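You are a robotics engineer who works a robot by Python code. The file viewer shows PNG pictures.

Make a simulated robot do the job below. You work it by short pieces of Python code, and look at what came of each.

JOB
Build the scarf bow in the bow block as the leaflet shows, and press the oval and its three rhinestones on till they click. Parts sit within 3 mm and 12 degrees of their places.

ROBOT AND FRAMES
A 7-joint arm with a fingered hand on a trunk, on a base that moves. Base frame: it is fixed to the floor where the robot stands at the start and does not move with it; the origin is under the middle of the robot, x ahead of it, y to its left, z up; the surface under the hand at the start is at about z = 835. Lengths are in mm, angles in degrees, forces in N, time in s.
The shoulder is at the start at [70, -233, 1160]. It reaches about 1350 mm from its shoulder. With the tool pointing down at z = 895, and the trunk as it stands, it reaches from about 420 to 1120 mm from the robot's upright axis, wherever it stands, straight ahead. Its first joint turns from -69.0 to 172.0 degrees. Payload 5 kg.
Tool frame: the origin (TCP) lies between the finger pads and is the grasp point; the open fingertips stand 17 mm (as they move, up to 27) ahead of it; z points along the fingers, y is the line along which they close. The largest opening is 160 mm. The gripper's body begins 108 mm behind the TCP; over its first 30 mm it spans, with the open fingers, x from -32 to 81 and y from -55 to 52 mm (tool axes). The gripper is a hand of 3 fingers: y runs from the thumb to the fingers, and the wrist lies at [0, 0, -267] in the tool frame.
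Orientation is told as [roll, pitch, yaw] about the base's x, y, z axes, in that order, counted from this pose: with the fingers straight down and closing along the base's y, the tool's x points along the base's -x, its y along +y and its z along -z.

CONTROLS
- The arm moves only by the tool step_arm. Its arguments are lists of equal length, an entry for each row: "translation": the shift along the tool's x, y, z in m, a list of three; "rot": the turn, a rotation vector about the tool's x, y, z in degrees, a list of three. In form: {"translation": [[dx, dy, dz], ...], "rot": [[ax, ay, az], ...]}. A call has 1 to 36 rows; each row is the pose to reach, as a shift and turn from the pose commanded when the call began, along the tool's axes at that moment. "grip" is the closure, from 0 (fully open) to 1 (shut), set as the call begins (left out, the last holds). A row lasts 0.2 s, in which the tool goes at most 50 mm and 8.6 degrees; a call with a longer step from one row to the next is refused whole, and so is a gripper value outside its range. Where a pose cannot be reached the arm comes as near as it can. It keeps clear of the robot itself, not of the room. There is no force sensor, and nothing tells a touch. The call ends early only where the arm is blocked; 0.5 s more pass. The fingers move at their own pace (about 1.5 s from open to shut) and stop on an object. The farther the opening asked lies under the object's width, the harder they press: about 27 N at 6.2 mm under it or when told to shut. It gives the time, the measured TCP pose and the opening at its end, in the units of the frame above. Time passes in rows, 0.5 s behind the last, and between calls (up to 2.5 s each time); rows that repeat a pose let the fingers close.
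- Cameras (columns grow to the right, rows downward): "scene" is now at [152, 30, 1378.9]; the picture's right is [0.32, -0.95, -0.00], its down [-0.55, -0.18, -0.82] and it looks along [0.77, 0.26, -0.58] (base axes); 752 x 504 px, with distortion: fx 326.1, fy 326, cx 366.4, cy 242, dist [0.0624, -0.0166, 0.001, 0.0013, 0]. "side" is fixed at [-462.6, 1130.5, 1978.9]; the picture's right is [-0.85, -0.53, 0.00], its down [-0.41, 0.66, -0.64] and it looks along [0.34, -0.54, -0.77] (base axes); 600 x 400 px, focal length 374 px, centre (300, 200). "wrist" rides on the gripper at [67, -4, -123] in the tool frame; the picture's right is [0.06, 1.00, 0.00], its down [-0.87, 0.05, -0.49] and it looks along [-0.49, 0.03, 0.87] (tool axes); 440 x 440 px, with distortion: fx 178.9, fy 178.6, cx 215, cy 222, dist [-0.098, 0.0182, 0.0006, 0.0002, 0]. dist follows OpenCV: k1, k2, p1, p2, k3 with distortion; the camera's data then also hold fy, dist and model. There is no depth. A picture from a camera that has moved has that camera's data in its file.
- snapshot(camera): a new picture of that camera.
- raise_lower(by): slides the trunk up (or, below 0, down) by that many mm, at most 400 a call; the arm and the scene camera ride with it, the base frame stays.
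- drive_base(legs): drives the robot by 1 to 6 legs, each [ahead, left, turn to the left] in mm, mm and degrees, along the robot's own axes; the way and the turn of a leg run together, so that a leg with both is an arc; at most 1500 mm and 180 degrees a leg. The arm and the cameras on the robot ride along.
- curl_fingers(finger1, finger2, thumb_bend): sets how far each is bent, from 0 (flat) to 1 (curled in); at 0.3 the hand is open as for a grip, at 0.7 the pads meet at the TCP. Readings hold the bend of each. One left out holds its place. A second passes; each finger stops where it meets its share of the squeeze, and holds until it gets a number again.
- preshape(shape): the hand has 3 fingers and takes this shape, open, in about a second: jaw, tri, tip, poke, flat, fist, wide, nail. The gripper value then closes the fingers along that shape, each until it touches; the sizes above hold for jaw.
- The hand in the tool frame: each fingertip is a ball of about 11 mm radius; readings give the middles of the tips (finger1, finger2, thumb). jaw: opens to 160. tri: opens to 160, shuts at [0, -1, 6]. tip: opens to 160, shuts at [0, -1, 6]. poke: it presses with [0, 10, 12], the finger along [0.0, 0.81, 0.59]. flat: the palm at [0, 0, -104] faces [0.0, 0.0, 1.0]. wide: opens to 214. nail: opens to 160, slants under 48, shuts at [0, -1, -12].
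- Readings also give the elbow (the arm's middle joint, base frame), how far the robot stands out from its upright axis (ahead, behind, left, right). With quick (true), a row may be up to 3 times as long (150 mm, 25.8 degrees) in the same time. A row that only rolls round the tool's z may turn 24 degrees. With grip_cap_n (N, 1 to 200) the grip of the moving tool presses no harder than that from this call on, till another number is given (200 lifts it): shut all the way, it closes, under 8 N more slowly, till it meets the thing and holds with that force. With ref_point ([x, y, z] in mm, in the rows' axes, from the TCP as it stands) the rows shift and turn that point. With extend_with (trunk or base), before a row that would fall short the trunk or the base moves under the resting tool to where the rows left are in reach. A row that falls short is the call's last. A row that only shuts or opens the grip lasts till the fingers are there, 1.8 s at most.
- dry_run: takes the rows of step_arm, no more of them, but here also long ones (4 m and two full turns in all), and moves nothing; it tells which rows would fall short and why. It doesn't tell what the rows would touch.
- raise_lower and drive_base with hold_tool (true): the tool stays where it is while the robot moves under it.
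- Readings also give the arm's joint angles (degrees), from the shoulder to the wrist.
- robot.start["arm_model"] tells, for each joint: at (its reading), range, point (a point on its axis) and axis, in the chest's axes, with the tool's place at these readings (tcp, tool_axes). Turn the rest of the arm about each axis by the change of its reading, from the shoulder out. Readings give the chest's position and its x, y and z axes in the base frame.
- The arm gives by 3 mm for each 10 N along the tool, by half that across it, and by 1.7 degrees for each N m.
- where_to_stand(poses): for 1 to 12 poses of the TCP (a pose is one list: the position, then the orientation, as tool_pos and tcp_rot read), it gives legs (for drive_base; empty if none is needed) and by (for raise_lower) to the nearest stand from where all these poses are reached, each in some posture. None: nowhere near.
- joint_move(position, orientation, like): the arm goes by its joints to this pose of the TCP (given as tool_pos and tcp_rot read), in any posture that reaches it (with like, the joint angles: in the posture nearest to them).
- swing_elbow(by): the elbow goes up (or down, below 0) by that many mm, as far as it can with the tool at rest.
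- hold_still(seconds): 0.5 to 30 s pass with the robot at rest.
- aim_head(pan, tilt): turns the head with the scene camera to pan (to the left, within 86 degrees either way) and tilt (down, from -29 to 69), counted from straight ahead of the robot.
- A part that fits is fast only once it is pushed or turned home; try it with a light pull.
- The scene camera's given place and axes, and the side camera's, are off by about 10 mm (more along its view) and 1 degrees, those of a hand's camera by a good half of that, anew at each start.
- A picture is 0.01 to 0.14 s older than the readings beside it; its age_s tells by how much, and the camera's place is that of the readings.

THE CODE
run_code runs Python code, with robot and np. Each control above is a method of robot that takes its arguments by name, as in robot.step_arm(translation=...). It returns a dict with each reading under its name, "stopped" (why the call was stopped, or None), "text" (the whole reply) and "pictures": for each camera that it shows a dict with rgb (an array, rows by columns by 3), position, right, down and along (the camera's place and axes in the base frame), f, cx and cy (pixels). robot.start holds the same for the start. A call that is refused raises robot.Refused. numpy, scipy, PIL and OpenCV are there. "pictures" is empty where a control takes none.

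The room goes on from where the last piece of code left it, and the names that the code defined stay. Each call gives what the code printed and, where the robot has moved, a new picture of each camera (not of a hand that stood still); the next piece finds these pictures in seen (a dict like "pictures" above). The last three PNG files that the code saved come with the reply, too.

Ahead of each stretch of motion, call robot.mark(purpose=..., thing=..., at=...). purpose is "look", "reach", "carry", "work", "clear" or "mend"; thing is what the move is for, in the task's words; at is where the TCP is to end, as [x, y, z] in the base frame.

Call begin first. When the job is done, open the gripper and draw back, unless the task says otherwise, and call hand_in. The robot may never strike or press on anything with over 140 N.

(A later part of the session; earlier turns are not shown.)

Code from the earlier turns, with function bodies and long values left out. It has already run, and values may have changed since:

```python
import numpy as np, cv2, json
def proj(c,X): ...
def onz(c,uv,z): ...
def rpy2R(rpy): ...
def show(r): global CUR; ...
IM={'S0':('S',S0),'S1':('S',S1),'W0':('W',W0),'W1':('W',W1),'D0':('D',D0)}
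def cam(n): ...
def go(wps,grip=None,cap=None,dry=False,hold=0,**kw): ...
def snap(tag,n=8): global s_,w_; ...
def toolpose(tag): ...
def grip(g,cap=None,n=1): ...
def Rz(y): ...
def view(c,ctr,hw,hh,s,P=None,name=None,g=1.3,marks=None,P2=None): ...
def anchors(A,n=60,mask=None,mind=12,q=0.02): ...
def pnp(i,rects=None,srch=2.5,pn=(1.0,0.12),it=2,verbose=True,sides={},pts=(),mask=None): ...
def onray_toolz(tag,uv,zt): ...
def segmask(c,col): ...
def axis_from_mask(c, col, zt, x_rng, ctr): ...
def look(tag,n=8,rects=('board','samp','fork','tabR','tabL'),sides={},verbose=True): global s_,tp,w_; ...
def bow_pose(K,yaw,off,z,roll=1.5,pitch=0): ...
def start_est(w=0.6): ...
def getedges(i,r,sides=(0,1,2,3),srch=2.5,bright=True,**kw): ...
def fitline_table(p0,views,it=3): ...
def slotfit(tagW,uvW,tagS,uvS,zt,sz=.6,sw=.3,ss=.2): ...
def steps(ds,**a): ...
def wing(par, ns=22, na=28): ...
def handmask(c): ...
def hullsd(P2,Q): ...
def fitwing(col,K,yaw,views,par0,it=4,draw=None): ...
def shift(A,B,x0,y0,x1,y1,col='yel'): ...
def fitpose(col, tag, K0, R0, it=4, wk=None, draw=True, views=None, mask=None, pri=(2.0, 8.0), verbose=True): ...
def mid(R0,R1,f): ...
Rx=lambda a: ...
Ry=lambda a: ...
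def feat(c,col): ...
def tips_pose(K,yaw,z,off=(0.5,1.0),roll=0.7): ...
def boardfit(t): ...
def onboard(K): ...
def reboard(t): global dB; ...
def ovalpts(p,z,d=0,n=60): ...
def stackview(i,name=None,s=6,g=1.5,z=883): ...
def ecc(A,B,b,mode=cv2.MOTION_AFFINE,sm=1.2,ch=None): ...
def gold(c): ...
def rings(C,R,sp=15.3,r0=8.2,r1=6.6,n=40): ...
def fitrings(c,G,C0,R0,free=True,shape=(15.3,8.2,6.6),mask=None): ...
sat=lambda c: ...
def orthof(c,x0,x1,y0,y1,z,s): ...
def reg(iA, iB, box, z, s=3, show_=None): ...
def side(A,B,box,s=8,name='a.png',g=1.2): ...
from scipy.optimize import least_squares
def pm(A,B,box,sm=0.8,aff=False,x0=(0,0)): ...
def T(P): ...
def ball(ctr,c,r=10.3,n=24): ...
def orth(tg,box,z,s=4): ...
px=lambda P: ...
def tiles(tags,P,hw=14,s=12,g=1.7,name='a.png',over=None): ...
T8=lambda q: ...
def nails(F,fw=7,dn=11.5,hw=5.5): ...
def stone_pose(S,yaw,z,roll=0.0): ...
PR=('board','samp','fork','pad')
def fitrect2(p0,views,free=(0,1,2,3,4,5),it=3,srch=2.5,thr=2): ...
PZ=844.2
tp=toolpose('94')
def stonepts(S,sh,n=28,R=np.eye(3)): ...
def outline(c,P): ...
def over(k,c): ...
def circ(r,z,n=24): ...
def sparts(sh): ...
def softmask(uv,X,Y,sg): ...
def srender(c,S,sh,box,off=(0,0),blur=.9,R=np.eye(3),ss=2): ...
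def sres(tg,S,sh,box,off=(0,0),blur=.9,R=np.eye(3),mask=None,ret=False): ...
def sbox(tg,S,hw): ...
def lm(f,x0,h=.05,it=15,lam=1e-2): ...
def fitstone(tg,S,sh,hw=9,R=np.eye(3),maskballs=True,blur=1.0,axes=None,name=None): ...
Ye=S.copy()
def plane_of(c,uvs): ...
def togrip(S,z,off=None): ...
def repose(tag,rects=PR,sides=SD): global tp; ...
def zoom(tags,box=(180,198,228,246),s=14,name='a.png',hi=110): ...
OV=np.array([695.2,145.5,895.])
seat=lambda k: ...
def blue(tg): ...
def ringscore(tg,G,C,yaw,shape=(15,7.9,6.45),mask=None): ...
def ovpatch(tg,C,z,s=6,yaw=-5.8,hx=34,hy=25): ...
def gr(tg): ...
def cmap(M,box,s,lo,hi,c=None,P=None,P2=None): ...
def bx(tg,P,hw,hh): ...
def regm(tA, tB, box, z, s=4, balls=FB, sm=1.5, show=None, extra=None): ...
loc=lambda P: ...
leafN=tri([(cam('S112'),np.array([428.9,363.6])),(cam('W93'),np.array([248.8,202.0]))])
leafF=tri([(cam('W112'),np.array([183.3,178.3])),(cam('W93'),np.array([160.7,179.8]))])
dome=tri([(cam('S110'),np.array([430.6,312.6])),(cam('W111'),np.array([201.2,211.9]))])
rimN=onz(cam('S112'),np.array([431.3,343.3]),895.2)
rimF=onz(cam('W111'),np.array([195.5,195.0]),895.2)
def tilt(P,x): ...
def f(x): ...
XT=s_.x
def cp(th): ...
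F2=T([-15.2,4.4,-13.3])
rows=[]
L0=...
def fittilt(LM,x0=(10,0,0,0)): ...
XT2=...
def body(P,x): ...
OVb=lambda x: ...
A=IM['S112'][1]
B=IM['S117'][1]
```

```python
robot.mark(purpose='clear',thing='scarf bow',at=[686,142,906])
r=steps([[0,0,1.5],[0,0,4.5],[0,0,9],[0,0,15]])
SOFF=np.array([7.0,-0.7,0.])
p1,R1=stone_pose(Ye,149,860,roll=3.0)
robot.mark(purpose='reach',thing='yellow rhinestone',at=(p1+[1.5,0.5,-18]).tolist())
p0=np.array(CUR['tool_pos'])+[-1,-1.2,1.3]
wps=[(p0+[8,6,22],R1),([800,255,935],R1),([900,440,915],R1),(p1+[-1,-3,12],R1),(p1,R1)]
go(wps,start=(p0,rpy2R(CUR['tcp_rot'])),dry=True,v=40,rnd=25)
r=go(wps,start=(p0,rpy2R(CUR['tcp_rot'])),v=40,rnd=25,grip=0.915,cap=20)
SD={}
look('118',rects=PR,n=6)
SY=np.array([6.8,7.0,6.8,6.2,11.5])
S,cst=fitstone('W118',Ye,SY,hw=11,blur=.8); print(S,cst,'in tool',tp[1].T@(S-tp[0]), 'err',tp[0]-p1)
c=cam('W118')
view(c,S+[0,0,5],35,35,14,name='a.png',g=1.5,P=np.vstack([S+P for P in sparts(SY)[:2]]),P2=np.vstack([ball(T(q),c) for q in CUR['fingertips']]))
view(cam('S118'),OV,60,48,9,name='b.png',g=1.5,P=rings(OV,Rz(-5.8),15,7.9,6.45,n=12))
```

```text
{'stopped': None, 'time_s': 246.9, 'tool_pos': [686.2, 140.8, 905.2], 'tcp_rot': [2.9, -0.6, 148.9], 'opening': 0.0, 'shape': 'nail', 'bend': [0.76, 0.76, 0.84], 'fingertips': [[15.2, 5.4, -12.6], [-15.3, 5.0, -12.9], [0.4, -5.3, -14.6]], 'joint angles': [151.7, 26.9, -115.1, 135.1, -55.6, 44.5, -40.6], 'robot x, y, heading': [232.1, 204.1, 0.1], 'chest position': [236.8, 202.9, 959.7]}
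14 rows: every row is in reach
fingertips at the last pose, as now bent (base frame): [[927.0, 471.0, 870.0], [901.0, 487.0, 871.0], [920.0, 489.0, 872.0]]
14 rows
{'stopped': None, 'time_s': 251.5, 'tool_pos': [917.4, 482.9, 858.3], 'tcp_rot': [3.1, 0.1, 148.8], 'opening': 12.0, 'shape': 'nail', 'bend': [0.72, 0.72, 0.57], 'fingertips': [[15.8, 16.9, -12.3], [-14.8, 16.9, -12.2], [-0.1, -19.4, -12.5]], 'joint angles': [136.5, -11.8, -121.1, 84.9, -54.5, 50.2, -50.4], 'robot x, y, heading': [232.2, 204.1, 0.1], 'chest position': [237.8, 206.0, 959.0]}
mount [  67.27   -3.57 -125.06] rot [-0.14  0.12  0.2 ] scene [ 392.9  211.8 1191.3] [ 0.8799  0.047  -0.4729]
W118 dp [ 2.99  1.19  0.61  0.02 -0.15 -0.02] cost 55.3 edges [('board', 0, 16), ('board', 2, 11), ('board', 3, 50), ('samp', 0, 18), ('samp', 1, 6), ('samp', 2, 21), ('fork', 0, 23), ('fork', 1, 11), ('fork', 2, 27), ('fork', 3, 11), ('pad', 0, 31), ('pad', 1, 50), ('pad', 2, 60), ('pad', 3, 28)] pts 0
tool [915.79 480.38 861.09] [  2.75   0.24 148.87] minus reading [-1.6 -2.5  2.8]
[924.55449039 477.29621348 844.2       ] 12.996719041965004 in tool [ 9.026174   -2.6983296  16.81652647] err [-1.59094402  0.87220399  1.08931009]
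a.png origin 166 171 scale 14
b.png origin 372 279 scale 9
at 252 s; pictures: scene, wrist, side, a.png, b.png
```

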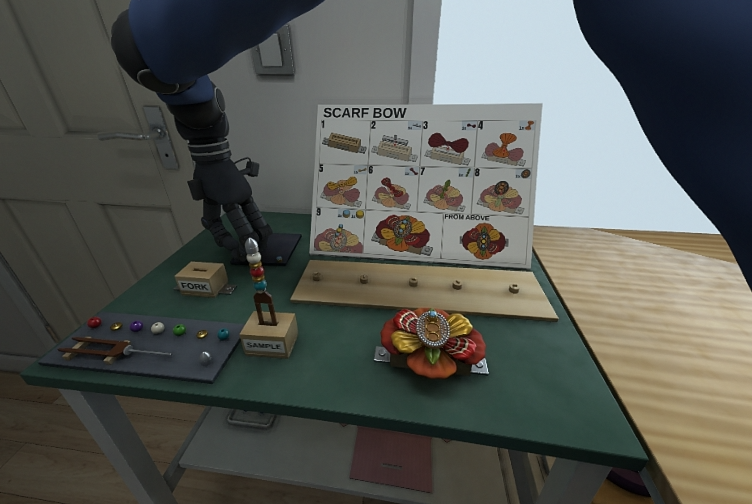

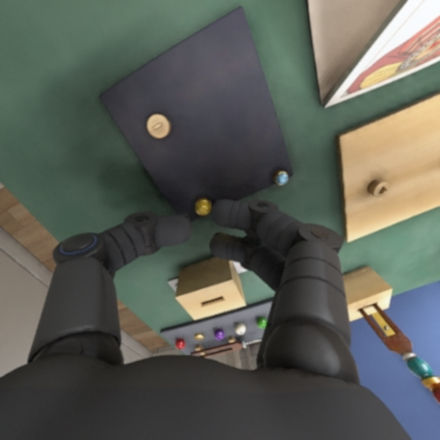

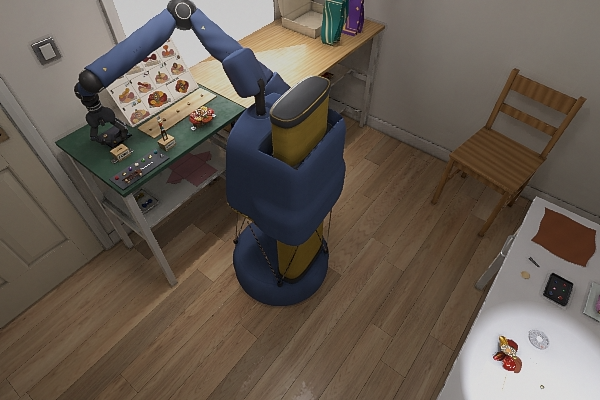

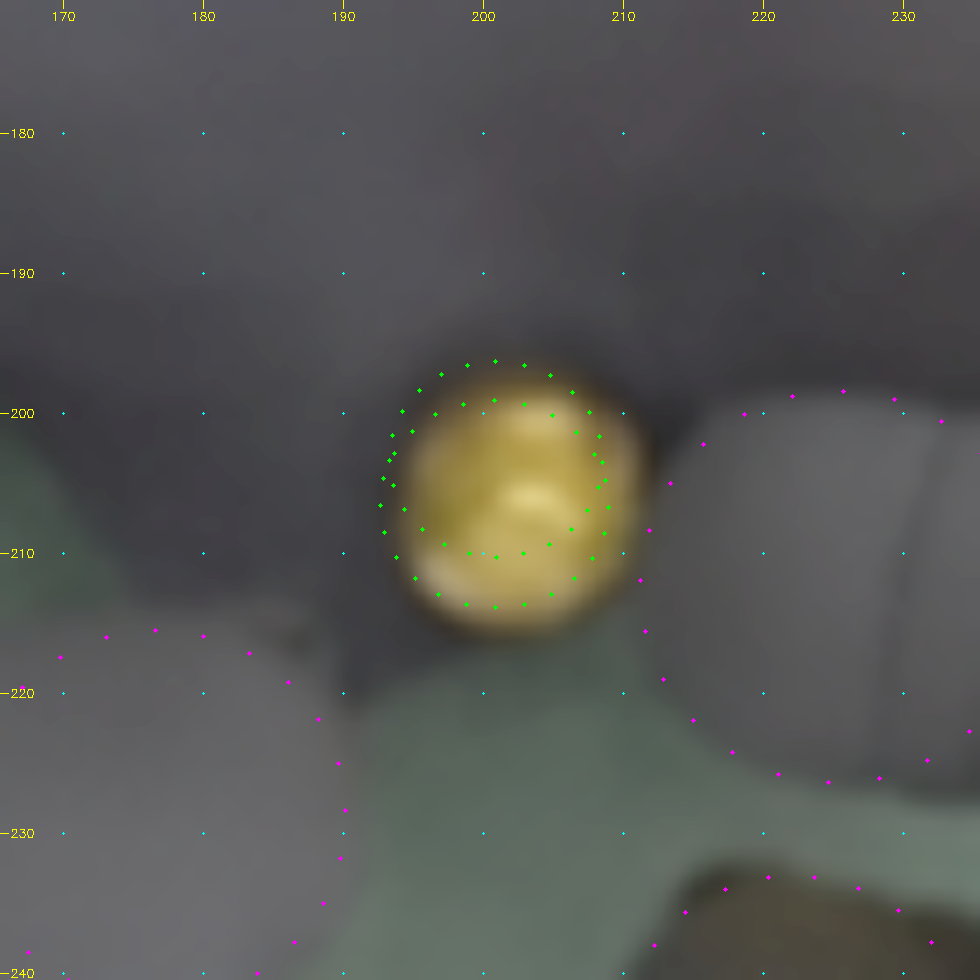

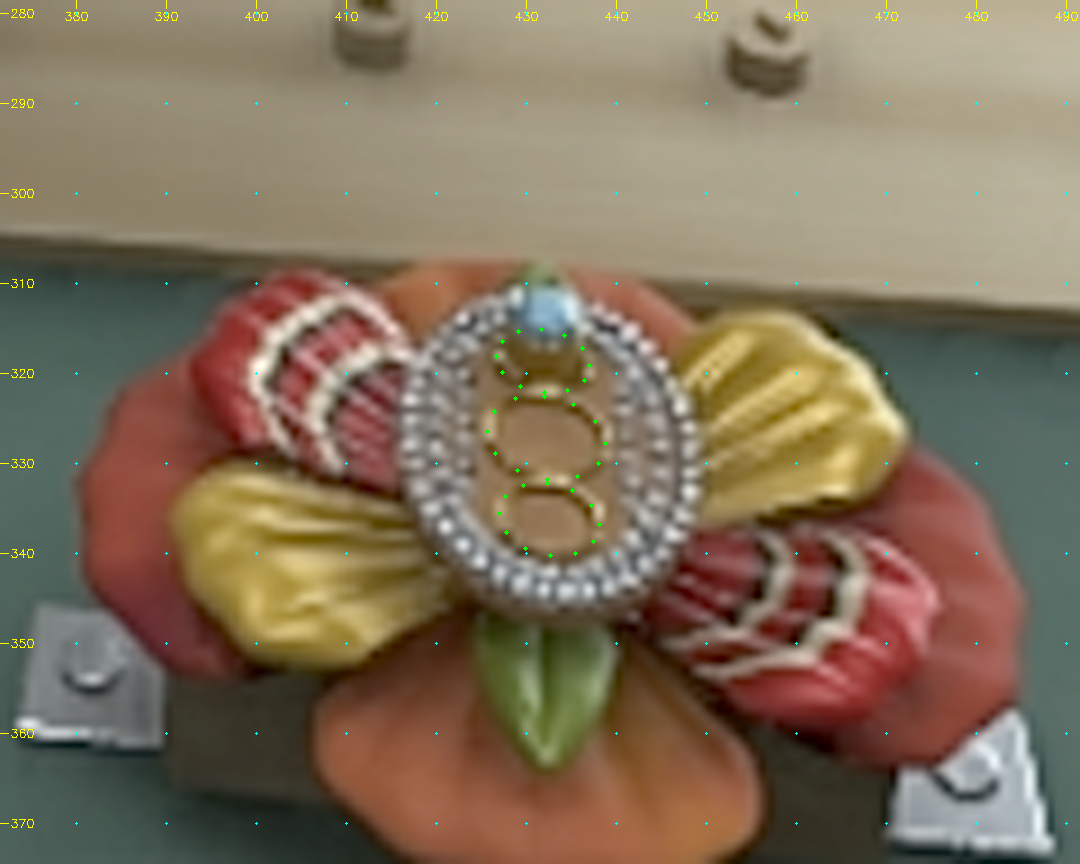

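```python
def byedges(tg,l,r,t,b,hc=6.8):
    c=cam('W'+tg); p,R=toolpose(tg); um=(l+r)/2; vm=(t+b)/2+1
    Lf=onz(c,np.array([l,vm]),PZ+hc); Rg=onz(c,np.array([r,vm]),PZ+hc); Tp=onz(c,np.array([um,t]),PZ); Bt=onz(c,np.array([um,b]),PZ+hc)
    ex=R[:,0]*[1,1,0]; ex/=np.linalg.norm(ex); ey=np.array([ex[1],-ex[0],0])
    S=ex*((Tp+Bt)@ex/2)+ey*((Lf+Rg)@ey/2); S[2]=PZ
    print('r across %.2f along %.2f'%((Rg-Lf)@ey/2,(Tp-Bt)@ex/2),np.round(S,2),'in tool',np.round(R.T@(S+[0,0,hc]-p),2)); return S
_=byedges('104',193.7,209.5,209.0,226.5)
S=byedges('118',193.7,211.7,197.0,216.0)
SOFF=np.array([6.7,-0.6,0.])
d=togrip(S,845.6); print(d); d[:2]*=0.6
r=steps([d*[.7,.7,.15],d*[1,1,.45],d*[1,1,.8],d])
look('119',rects=PR,n=6)
zoom(['W118','W119'],box=(180,190,228,240),hi=170)
```

```text
r across 6.13 along 6.09 [1008.6   436.99  844.2 ] in tool [ 6.19 -0.55 -8.  ]
r across 7.75 along 7.64 [922.46 476.61 844.2 ] in tool [ 7.61 -0.7  10.1 ]
[  0.4797062   -1.10005938 -15.48931009]
{'stopped': None, 'time_s': 252.7, 'tool_pos': [918.6, 480.1, 843.6], 'tcp_rot': [3.1, 0.1, 148.8], 'opening': 12.0, 'shape': 'nail', 'bend': [0.72, 0.72, 0.57], 'fingertips': [[15.8, 16.9, -12.3], [-14.8, 16.9, -12.2], [-0.1, -19.4, -12.5]], 'joint angles': [135.4, -11.8, -121.2, 85.5, -54.2, 48.8, -49.9], 'robot x, y, heading': [232.1, 204.1, 0.1], 'chest position': [237.8, 206.0, 959.0]}
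mount [  64.38   -5.47 -124.67] rot [-0.2   0.13  0.23] scene [ 392.9  211.8 1191.3] [ 0.8799  0.047  -0.4729]
W119 dp [ 1.38  0.97  1.08  0.19  0.2  -0.24] cost 95.0 edges [('board', 0, 13), ('board', 2, 10), ('board', 3, 53), ('samp', 0, 17), ('samp', 1, 6), ('samp', 2, 24), ('samp', 3, 5), ('fork', 0, 25), ('fork', 1, 9), ('fork', 2, 29), ('fork', 3, 12), ('pad', 0, 16), ('pad', 1, 9), ('pad', 2, 50)] pts 0
tool [916.23 481.17 845.07] [  2.91   0.45 149.26] minus reading [-2.4  1.1  1.5]
at 253 s; pictures: scene, wrist, side, a.png
```

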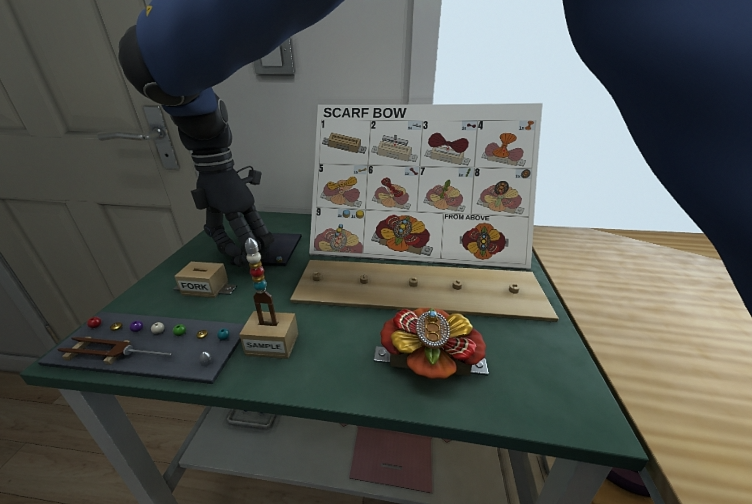

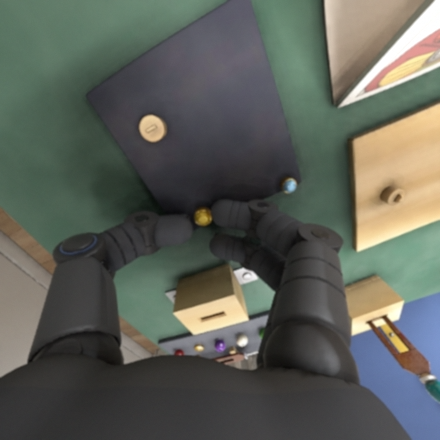

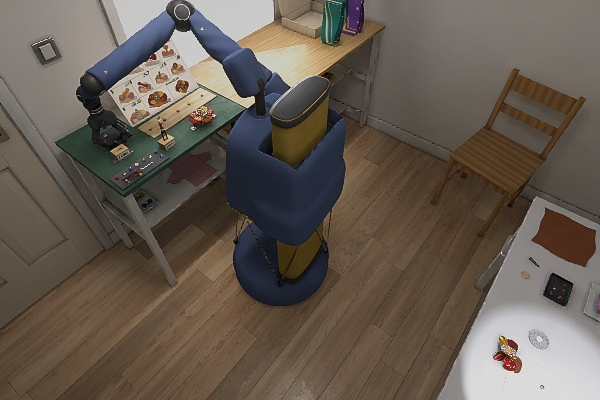

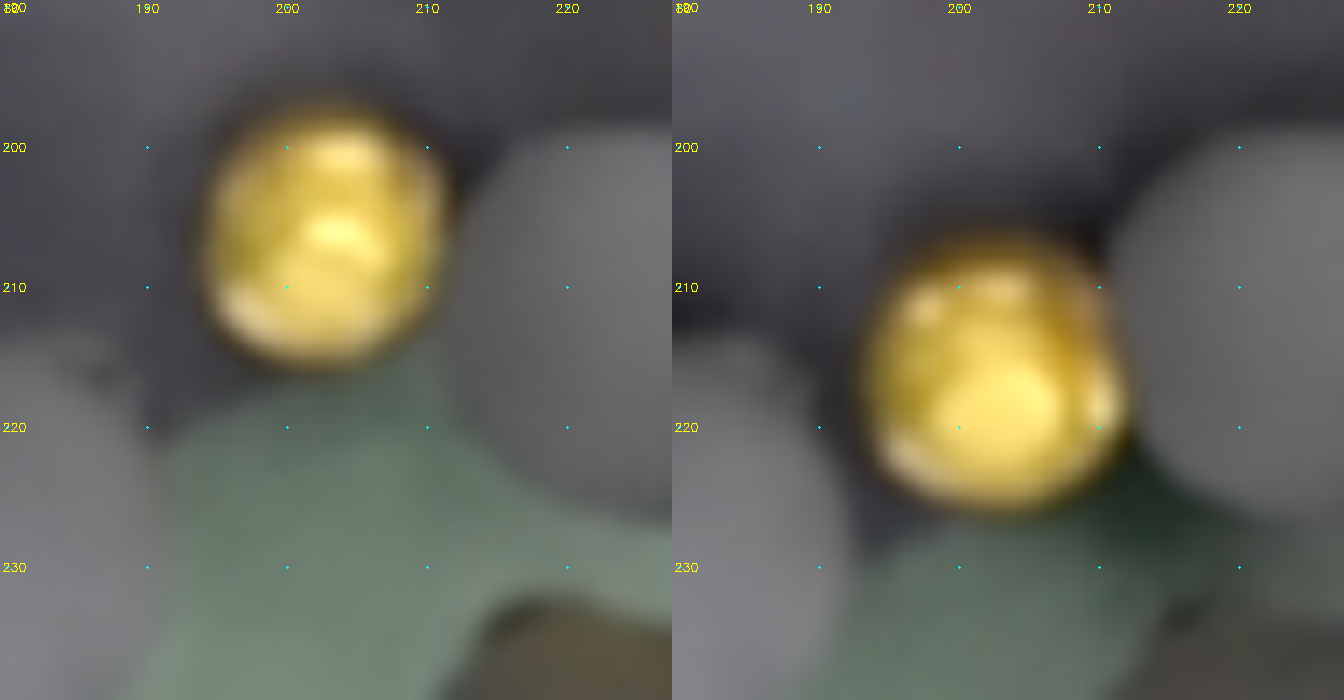

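```python
S=byedges('119',192.9,212.8,206.0,226.3)
lat=tp[1]@[0.3,0.9,0]; lat[2]=0; z0=tp[0][2]
r=steps([lat+[0,0,-1.2],lat+[0,0,-3.2]])
look('120',rects=PR,n=6); print('dz',tp[0][2]-z0)
zoom(['W104','W120'],box=(180,195,228,243),hi=170)
A=IM['W119'][1];B=IM['W120'][1]
for nm,box in(('stand',(135,112,170,146)),('b1',(280,175,302,197)),('peg',(378,183,408,210)),('corner',(80,85,110,112))): print(nm,pm(A,B,box))
```

```text
r across 7.81 along 7.46 [921.84 477.82 844.2 ] in tool [ 6.57  0.31 -5.87]
{'stopped': None, 'time_s': 253.3, 'tool_pos': [916.9, 481.2, 841.8], 'tcp_rot': [2.9, 0.2, 148.9], 'opening': 12.2, 'shape': 'nail', 'bend': [0.72, 0.72, 0.57], 'fingertips': [[15.8, 16.9, -12.3], [-14.8, 16.9, -12.2], [-0.5, -18.0, -14.0]], 'joint angles': [135.2, -11.7, -121.0, 85.7, -54.1, 48.4, -49.7], 'robot x, y, heading': [232.1, 204.1, 0.1], 'chest position': [237.6, 206.0, 959.1]}
mount [  65.17   -3.94 -123.83] rot [-0.05  0.15  0.05] scene [ 392.7  211.8 1191.5] [ 0.88    0.047  -0.4727]
W120 dp [ 2.33 -0.66 -0.6   0.03 -0.15 -0.08] cost 51.9 edges [('board', 0, 13), ('board', 2, 8), ('board', 3, 54), ('samp', 0, 18), ('samp', 1, 6), ('samp', 2, 24), ('samp', 3, 5), ('fork', 0, 25), ('fork', 1, 8), ('fork', 2, 29), ('fork', 3, 12), ('pad', 0, 16), ('pad', 1, 42), ('pad', 2, 49), ('pad', 3, 10)] pts 0
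tool [915.8  479.76 843.52] [  2.58   0.26 148.87] minus reading [-1.1 -1.4  1.7]
dz -1.543701150696279
stand (array([-1.324, -1.092]), 0.0402)
b1 (array([ 0.661, -0.258]), 0.0582)
peg (array([1.997, 0.194]), 0.0364)
corner (array([-1.787, -1.134]), 0.0326)
at 253 s; pictures: scene, wrist, side, a.png
```

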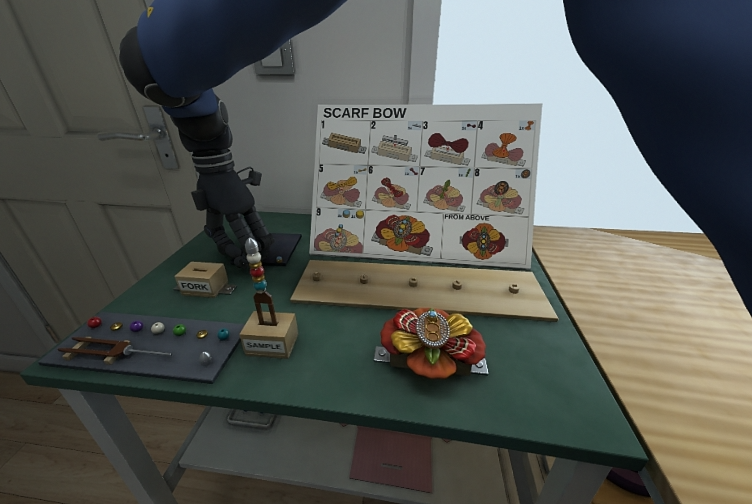

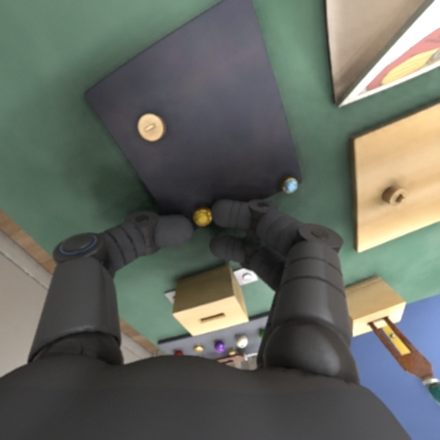

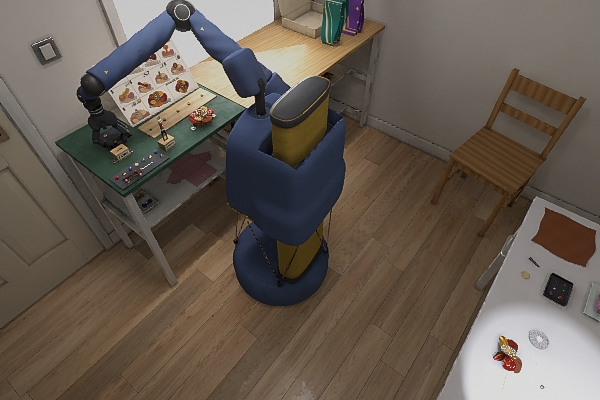

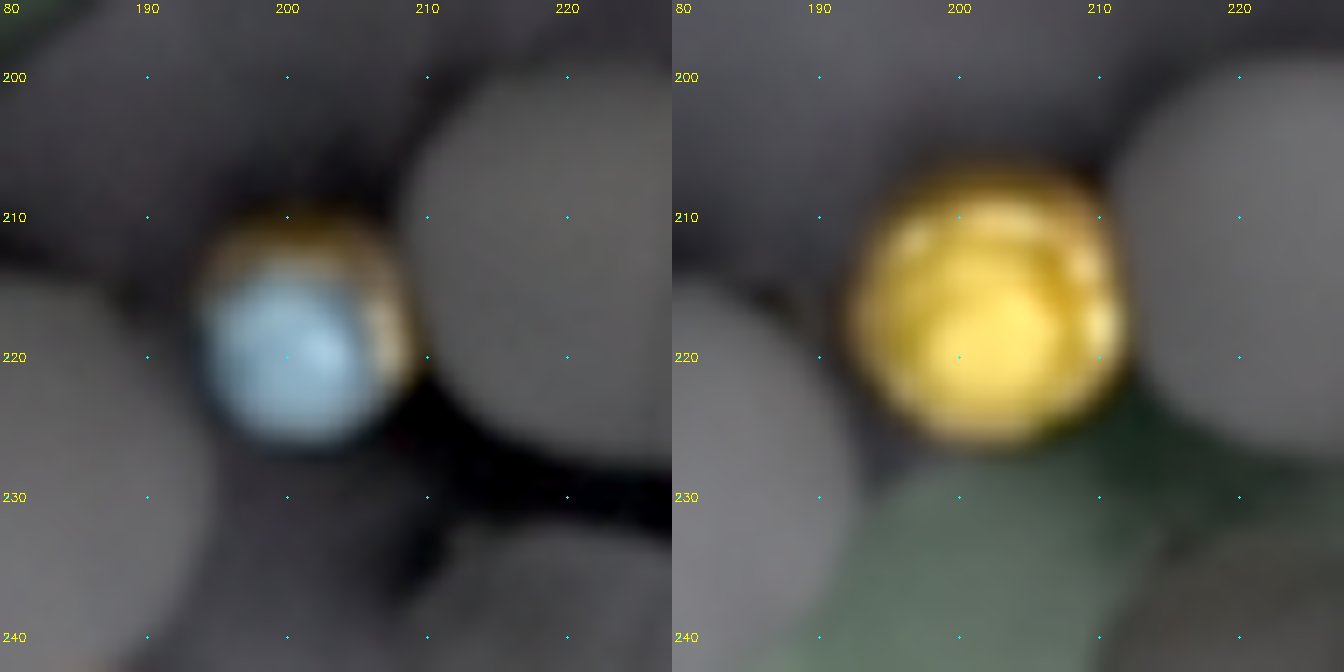

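```python
SYb=byedges('120',192.0,212.6,205.9,226.7); p120,R120=toolpose('120')
r=grip(1.0,4)
snap('121',3)
robot.mark(purpose='carry',thing='yellow rhinestone',at=[690.5,151,894.5])
r=steps([[0,0,2],[0,0,6.5]])
look('122',rects=PR,n=4)
zoom(['W120','W121','W122'],box=(182,197,224,239),s=12,hi=170)
```

```text
r across 7.99 along 7.58 [922.17 476.36 844.2 ] in tool [ 7.25 -0.05 -7.45]
{'stopped': None, 'time_s': 254.2, 'tool_pos': [916.3, 481.2, 842.3], 'tcp_rot': [2.9, 0.2, 148.9], 'opening': 3.9, 'shape': 'nail', 'bend': [0.73, 0.75, 0.59], 'fingertips': [[14.8, 13.8, -10.9], [-15.0, 8.2, -12.1], [0.5, -14.7, -13.7]], 'joint angles': [135.2, -11.6, -121.0, 85.9, -54.1, 48.3, -49.6], 'robot x, y, heading': [232.1, 204.1, 0.1], 'chest position': [237.5, 205.9, 959.0]}
mount [  67.53   -2.99 -122.37] rot [-0.19  0.12  0.1 ] scene [ 392.6  211.6 1191.4] [ 0.88    0.047  -0.4726]
{'stopped': None, 'time_s': 255.1, 'tool_pos': [915.2, 482.3, 845.9], 'tcp_rot': [3.0, 0.1, 148.9], 'opening': 3.8, 'shape': 'nail', 'bend': [0.73, 0.75, 0.6], 'fingertips': [[14.8, 13.8, -10.9], [-13.9, 9.0, -13.5], [-0.4, -15.2, -13.2]], 'joint angles': [135.6, -11.7, -120.9, 85.7, -54.3, 48.8, -49.8], 'robot x, y, heading': [232.1, 204.1, 0.1], 'chest position': [237.7, 206.1, 959.0]}
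mount [  67.88   -2.36 -123.57] rot [-0.19  0.2   0.06] scene [ 392.8  211.9 1191.3] [ 0.8799  0.0469 -0.4728]
W122 dp [ 1.57  1.74  0.26 -0.07 -0.07 -0.06] cost 49.2 edges [('board', 0, 14), ('board', 2, 9), ('board', 3, 53), ('samp', 0, 18), ('samp', 1, 7), ('samp', 2, 24), ('samp', 3, 5), ('fork', 0, 25), ('fork', 1, 8), ('fork', 2, 28), ('fork', 3, 12), ('pad', 0, 15), ('pad', 1, 44), ('pad', 2, 49), ('pad', 3, 9)] pts 0
tool [913.77 479.85 847.82] [  2.7    0.2  148.87] minus reading [-1.4 -2.5  1.9]
at 255 s; pictures: scene, wrist, side, a.png
```

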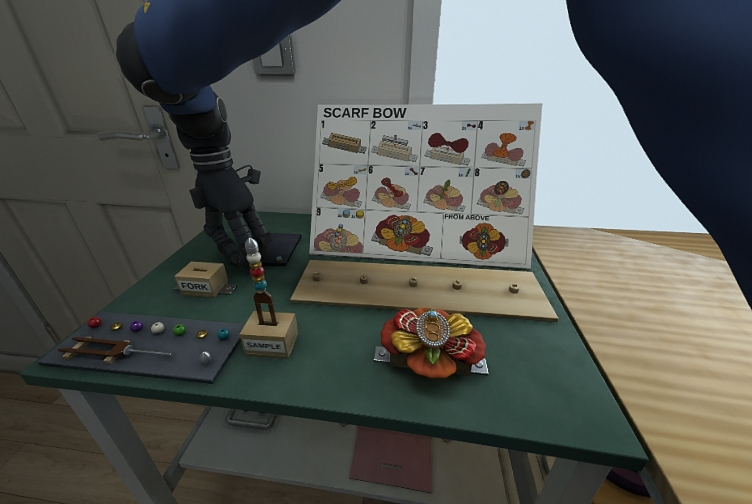

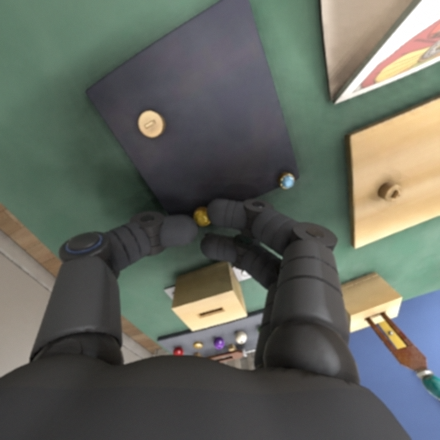

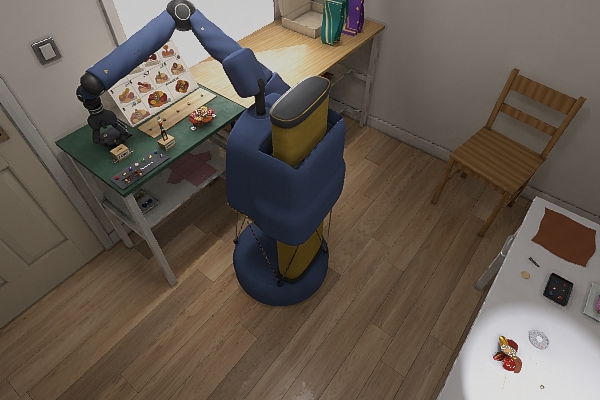

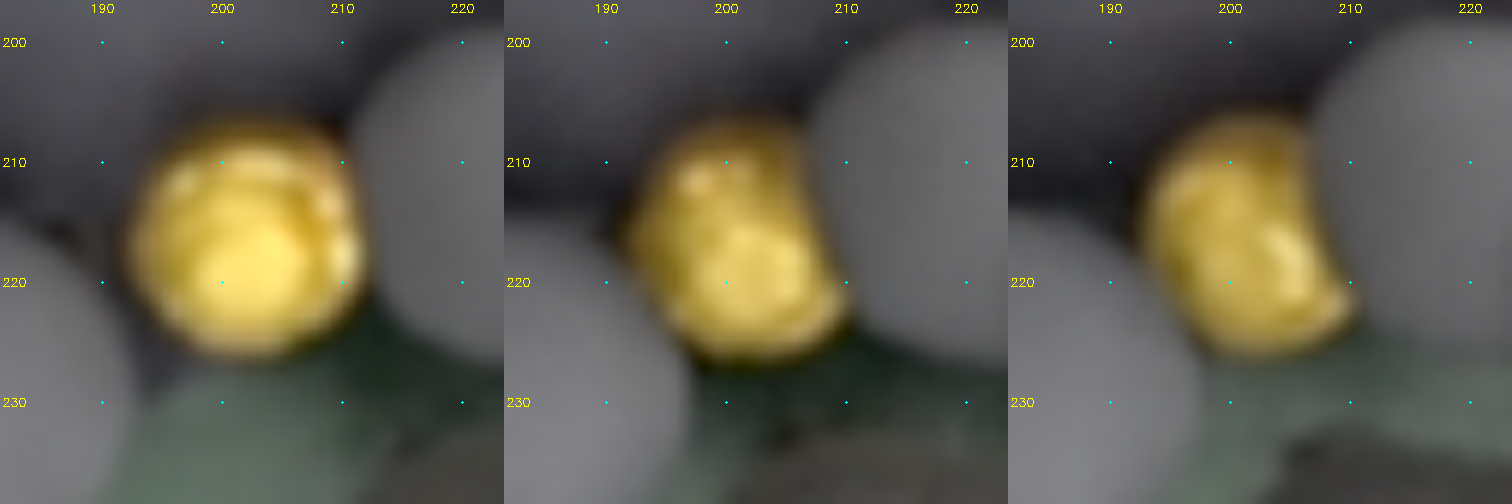

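```python
rs=R120.T@(SYb-p120)+[0,0.2,0.4]; print(rs)
SY=np.array([7.2,7.3,6.6,6.3,11.0])
Rpl=R120; ph=seat(0)+[-1.2,-0.3,10]-Rpl@rs; print(ph)
wps=[(tp[0]+[-2,-2,28],tp[1]),([885,420,918],Rpl),([795,255,935],Rpl),(ph+[4,7,18],Rpl),(ph,Rpl)]
r=go(wps,start=tp,v=38,rnd=25)
look('123',n=6)
zoom(['W122','W123'],box=(178,186,228,240),s=13,hi=220,name='b.png')
c=cam('W123'); Sn=T(rs); print('stone-seat',Sn-seat(0))
e,f_=regm('W111','W123',(712,734,126,164),894.5,show='d.png'); print('reg',e,f_)
view(c,seat(0.5),40,40,12,name='a.png',g=1.4,P=np.r_[rings(OV,Rz(-5.8),15,7.9,6.45,n=16),ovalpts([OV[0],OV[1],-5.8,30,21],893.8)],P2=np.vstack([Sn+P for P in sparts(SY)[:2]]))
view(cam('S123'),seat(0.5),30,30,16,name='c.png',g=1.7,P=rings(OV,Rz(-5.8),15,7.9,6.45,n=16),P2=outline(cam('S123'),Sn+np.vstack(sparts(SY))))
```

```text
[ 7.21714005 -0.15659112 -0.26127108]
[687.7363825  148.78673411 904.71307145]
15 rows
{'stopped': None, 'time_s': 258.6, 'tool_pos': [691.0, 146.7, 902.5], 'tcp_rot': [2.9, 0.1, 148.9], 'opening': 3.8, 'shape': 'nail', 'bend': [0.73, 0.75, 0.6], 'fingertips': [[14.8, 13.8, -10.9], [-13.9, 9.0, -13.5], [-0.4, -15.2, -13.2]], 'joint angles': [151.2, 25.9, -114.9, 134.5, -56.0, 43.7, -40.5], 'robot x, y, heading': [232.1, 204.1, 0.1], 'chest position': [236.3, 203.4, 958.4]}
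mount [  66.54   -5.37 -123.91] rot [-0.17  0.09  0.05] scene [ 391.4  208.7 1191.1] [ 0.8805  0.0481 -0.4716]
W123 dp [ 2.27  0.62 -0.52 -0.02  0.04  0.06] cost 28.3 edges [('board', 0, 59), ('samp', 0, 4), ('samp', 1, 9), ('samp', 2, 14), ('samp', 3, 11), ('tabR', 0, 5), ('tabR', 1, 17), ('tabR', 2, 7)] pts 0
tool [690.68 145.78 904.75] [  2.85   0.25 148.87] minus reading [-0.3 -0.9  2.2]
stone-seat [ 1.74516335 -3.30714203 10.033137  ]
reg [-0.08057411  0.60534218  0.        ] 0.1454
a.png origin 157 165 scale 12
c.png origin 400 292 scale 16
at 259 s; pictures: scene, wrist, side, d.png, a.png, c.png
```

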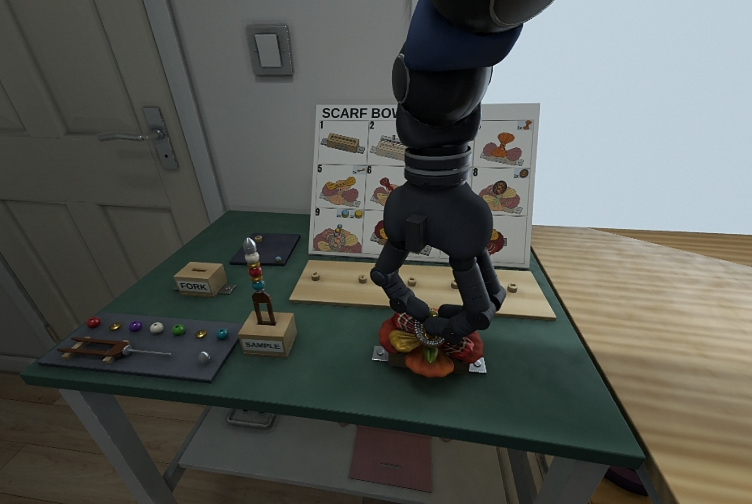

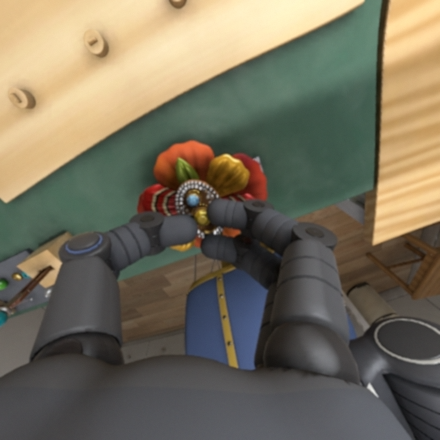

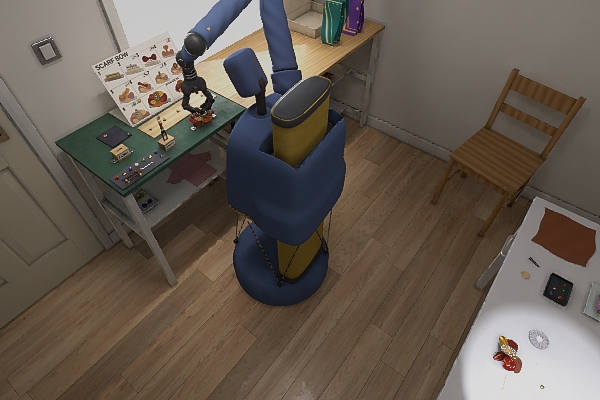

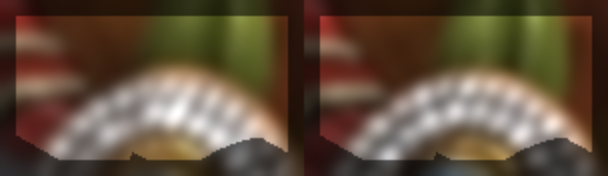

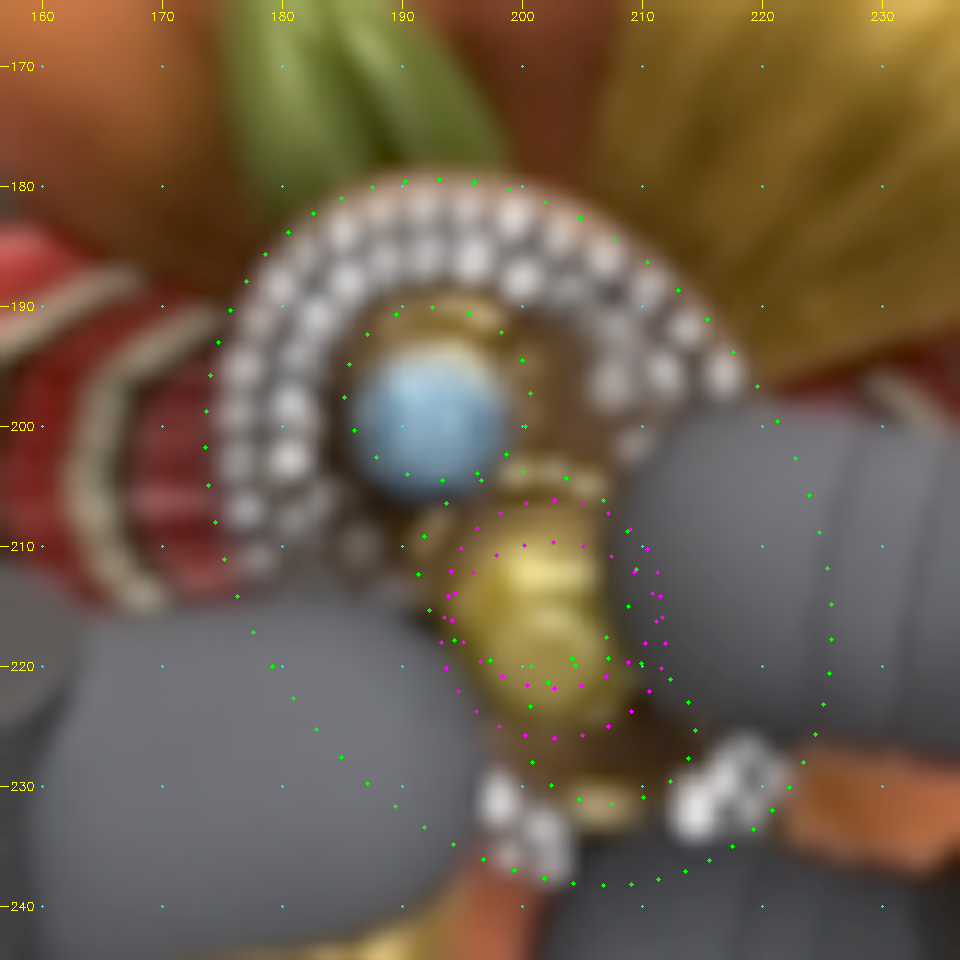

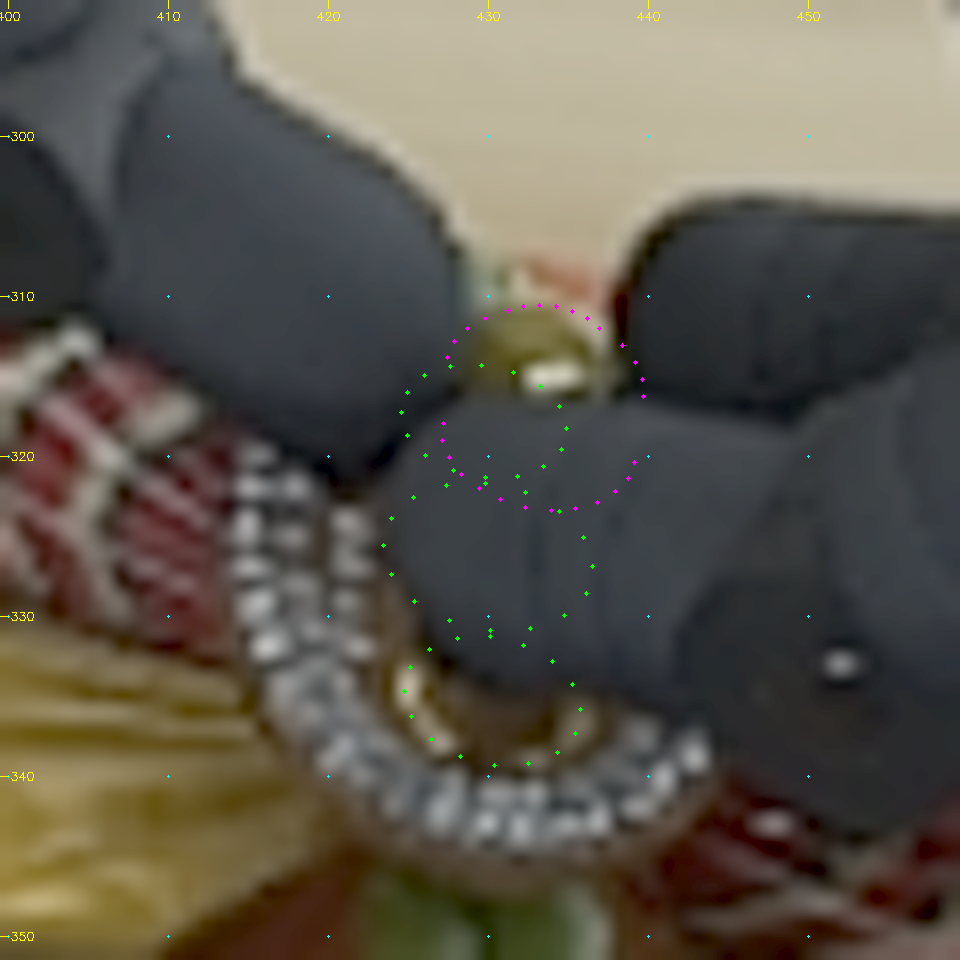

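```python
TG=seat(0)+[0.1,0.1,0]; d=TG+[0,0,3.6]-T(rs); print(d)
d[:2]*=0.7
r=steps([d*[.6,.6,.05],d*[1,1,.35],d*[1,1,.8],d])
look('124',n=6)
OB2=(703,730,124,166)
e,f_=regm('W123','W124',OB2,895.5,show='d.png'); print('reg',e,f_)
Sn=T(rs); print('stone-seat',Sn-(TG+e))
A=IM['S123'][1];B=IM['S124'][1]
for nm,box,x0 in(('thumb',(412,296,430,312),(-3,4)),('f1',(436,301,452,314),(-3,4)),('oval near',(416,340,444,348),(0,0)),('orange',(405,364,455,381),(0,0)),('boltR',(468,364,490,376),(0,0))): print(nm,pm(A,B,box,x0=x0))
c=cam('W124')
view(c,seat(0.5),40,40,12,name='a.png',g=1.4,P=np.r_[rings(OV+e,Rz(-5.8),15,7.9,6.45,n=16),ovalpts([OV[0]+e[0],OV[1]+e[1],-5.8,30,21],893.8)],P2=np.vstack([Sn+P for P in sparts(SY)[:2]]))
view(cam('S124'),seat(0.5),30,30,16,name='c.png',g=1.7,P=rings(OV,Rz(-5.8),15,7.9,6.45,n=16),P2=outline(cam('S124'),Sn+np.vstack(sparts(SY))))
```

```text
[-1.64516335  3.40714203 -6.433137  ]
{'stopped': None, 'time_s': 259.8, 'tool_pos': [690.4, 152.3, 897.4], 'tcp_rot': [2.9, 0.1, 148.9], 'opening': 3.8, 'shape': 'nail', 'bend': [0.73, 0.75, 0.6], 'fingertips': [[14.8, 13.8, -10.9], [-13.9, 9.0, -13.5], [-0.4, -15.2, -13.2]], 'joint angles': [150.9, 25.3, -115.1, 134.7, -55.1, 42.9, -39.7], 'robot x, y, heading': [232.1, 204.1, 0.1], 'chest position': [237.1, 204.5, 959.6]}
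mount [  66.37   -4.05 -124.85] rot [-0.04  0.06 -0.02] scene [ 391.4  208.8 1191.7] [ 0.8805  0.0482 -0.4716]
W124 dp [ 1.63 -0.71 -0.11  0.08  0.18  0.09] cost 46.9 edges [('board', 0, 57), ('samp', 0, 5), ('samp', 1, 9), ('samp', 2, 14), ('samp', 3, 12), ('tabR', 1, 13), ('tabR', 2, 6), ('tabL', 3, 5)] pts 0
tool [690.16 150.12 899.65] [  3.05   0.24 148.86] minus reading [-0.2 -2.2  2.3]
reg [-0.19880717  0.46444361  0.        ] 0.1052
stone-seat [1.32381402 0.46571172 4.93632455]
thumb (array([-4.352,  3.603]), 0.0635)
f1 (array([-3.739,  4.403]), 0.0899)
oval near (array([-0.481,  0.585]), 0.1533)
orange (array([-0.031,  0.466]), 0.0421)
boltR (array([0.042, 0.356]), 0.069)
a.png origin 161 165 scale 12
c.png origin 400 292 scale 16
at 260 s; pictures: scene, wrist, side, d.png, a.png, c.png
```

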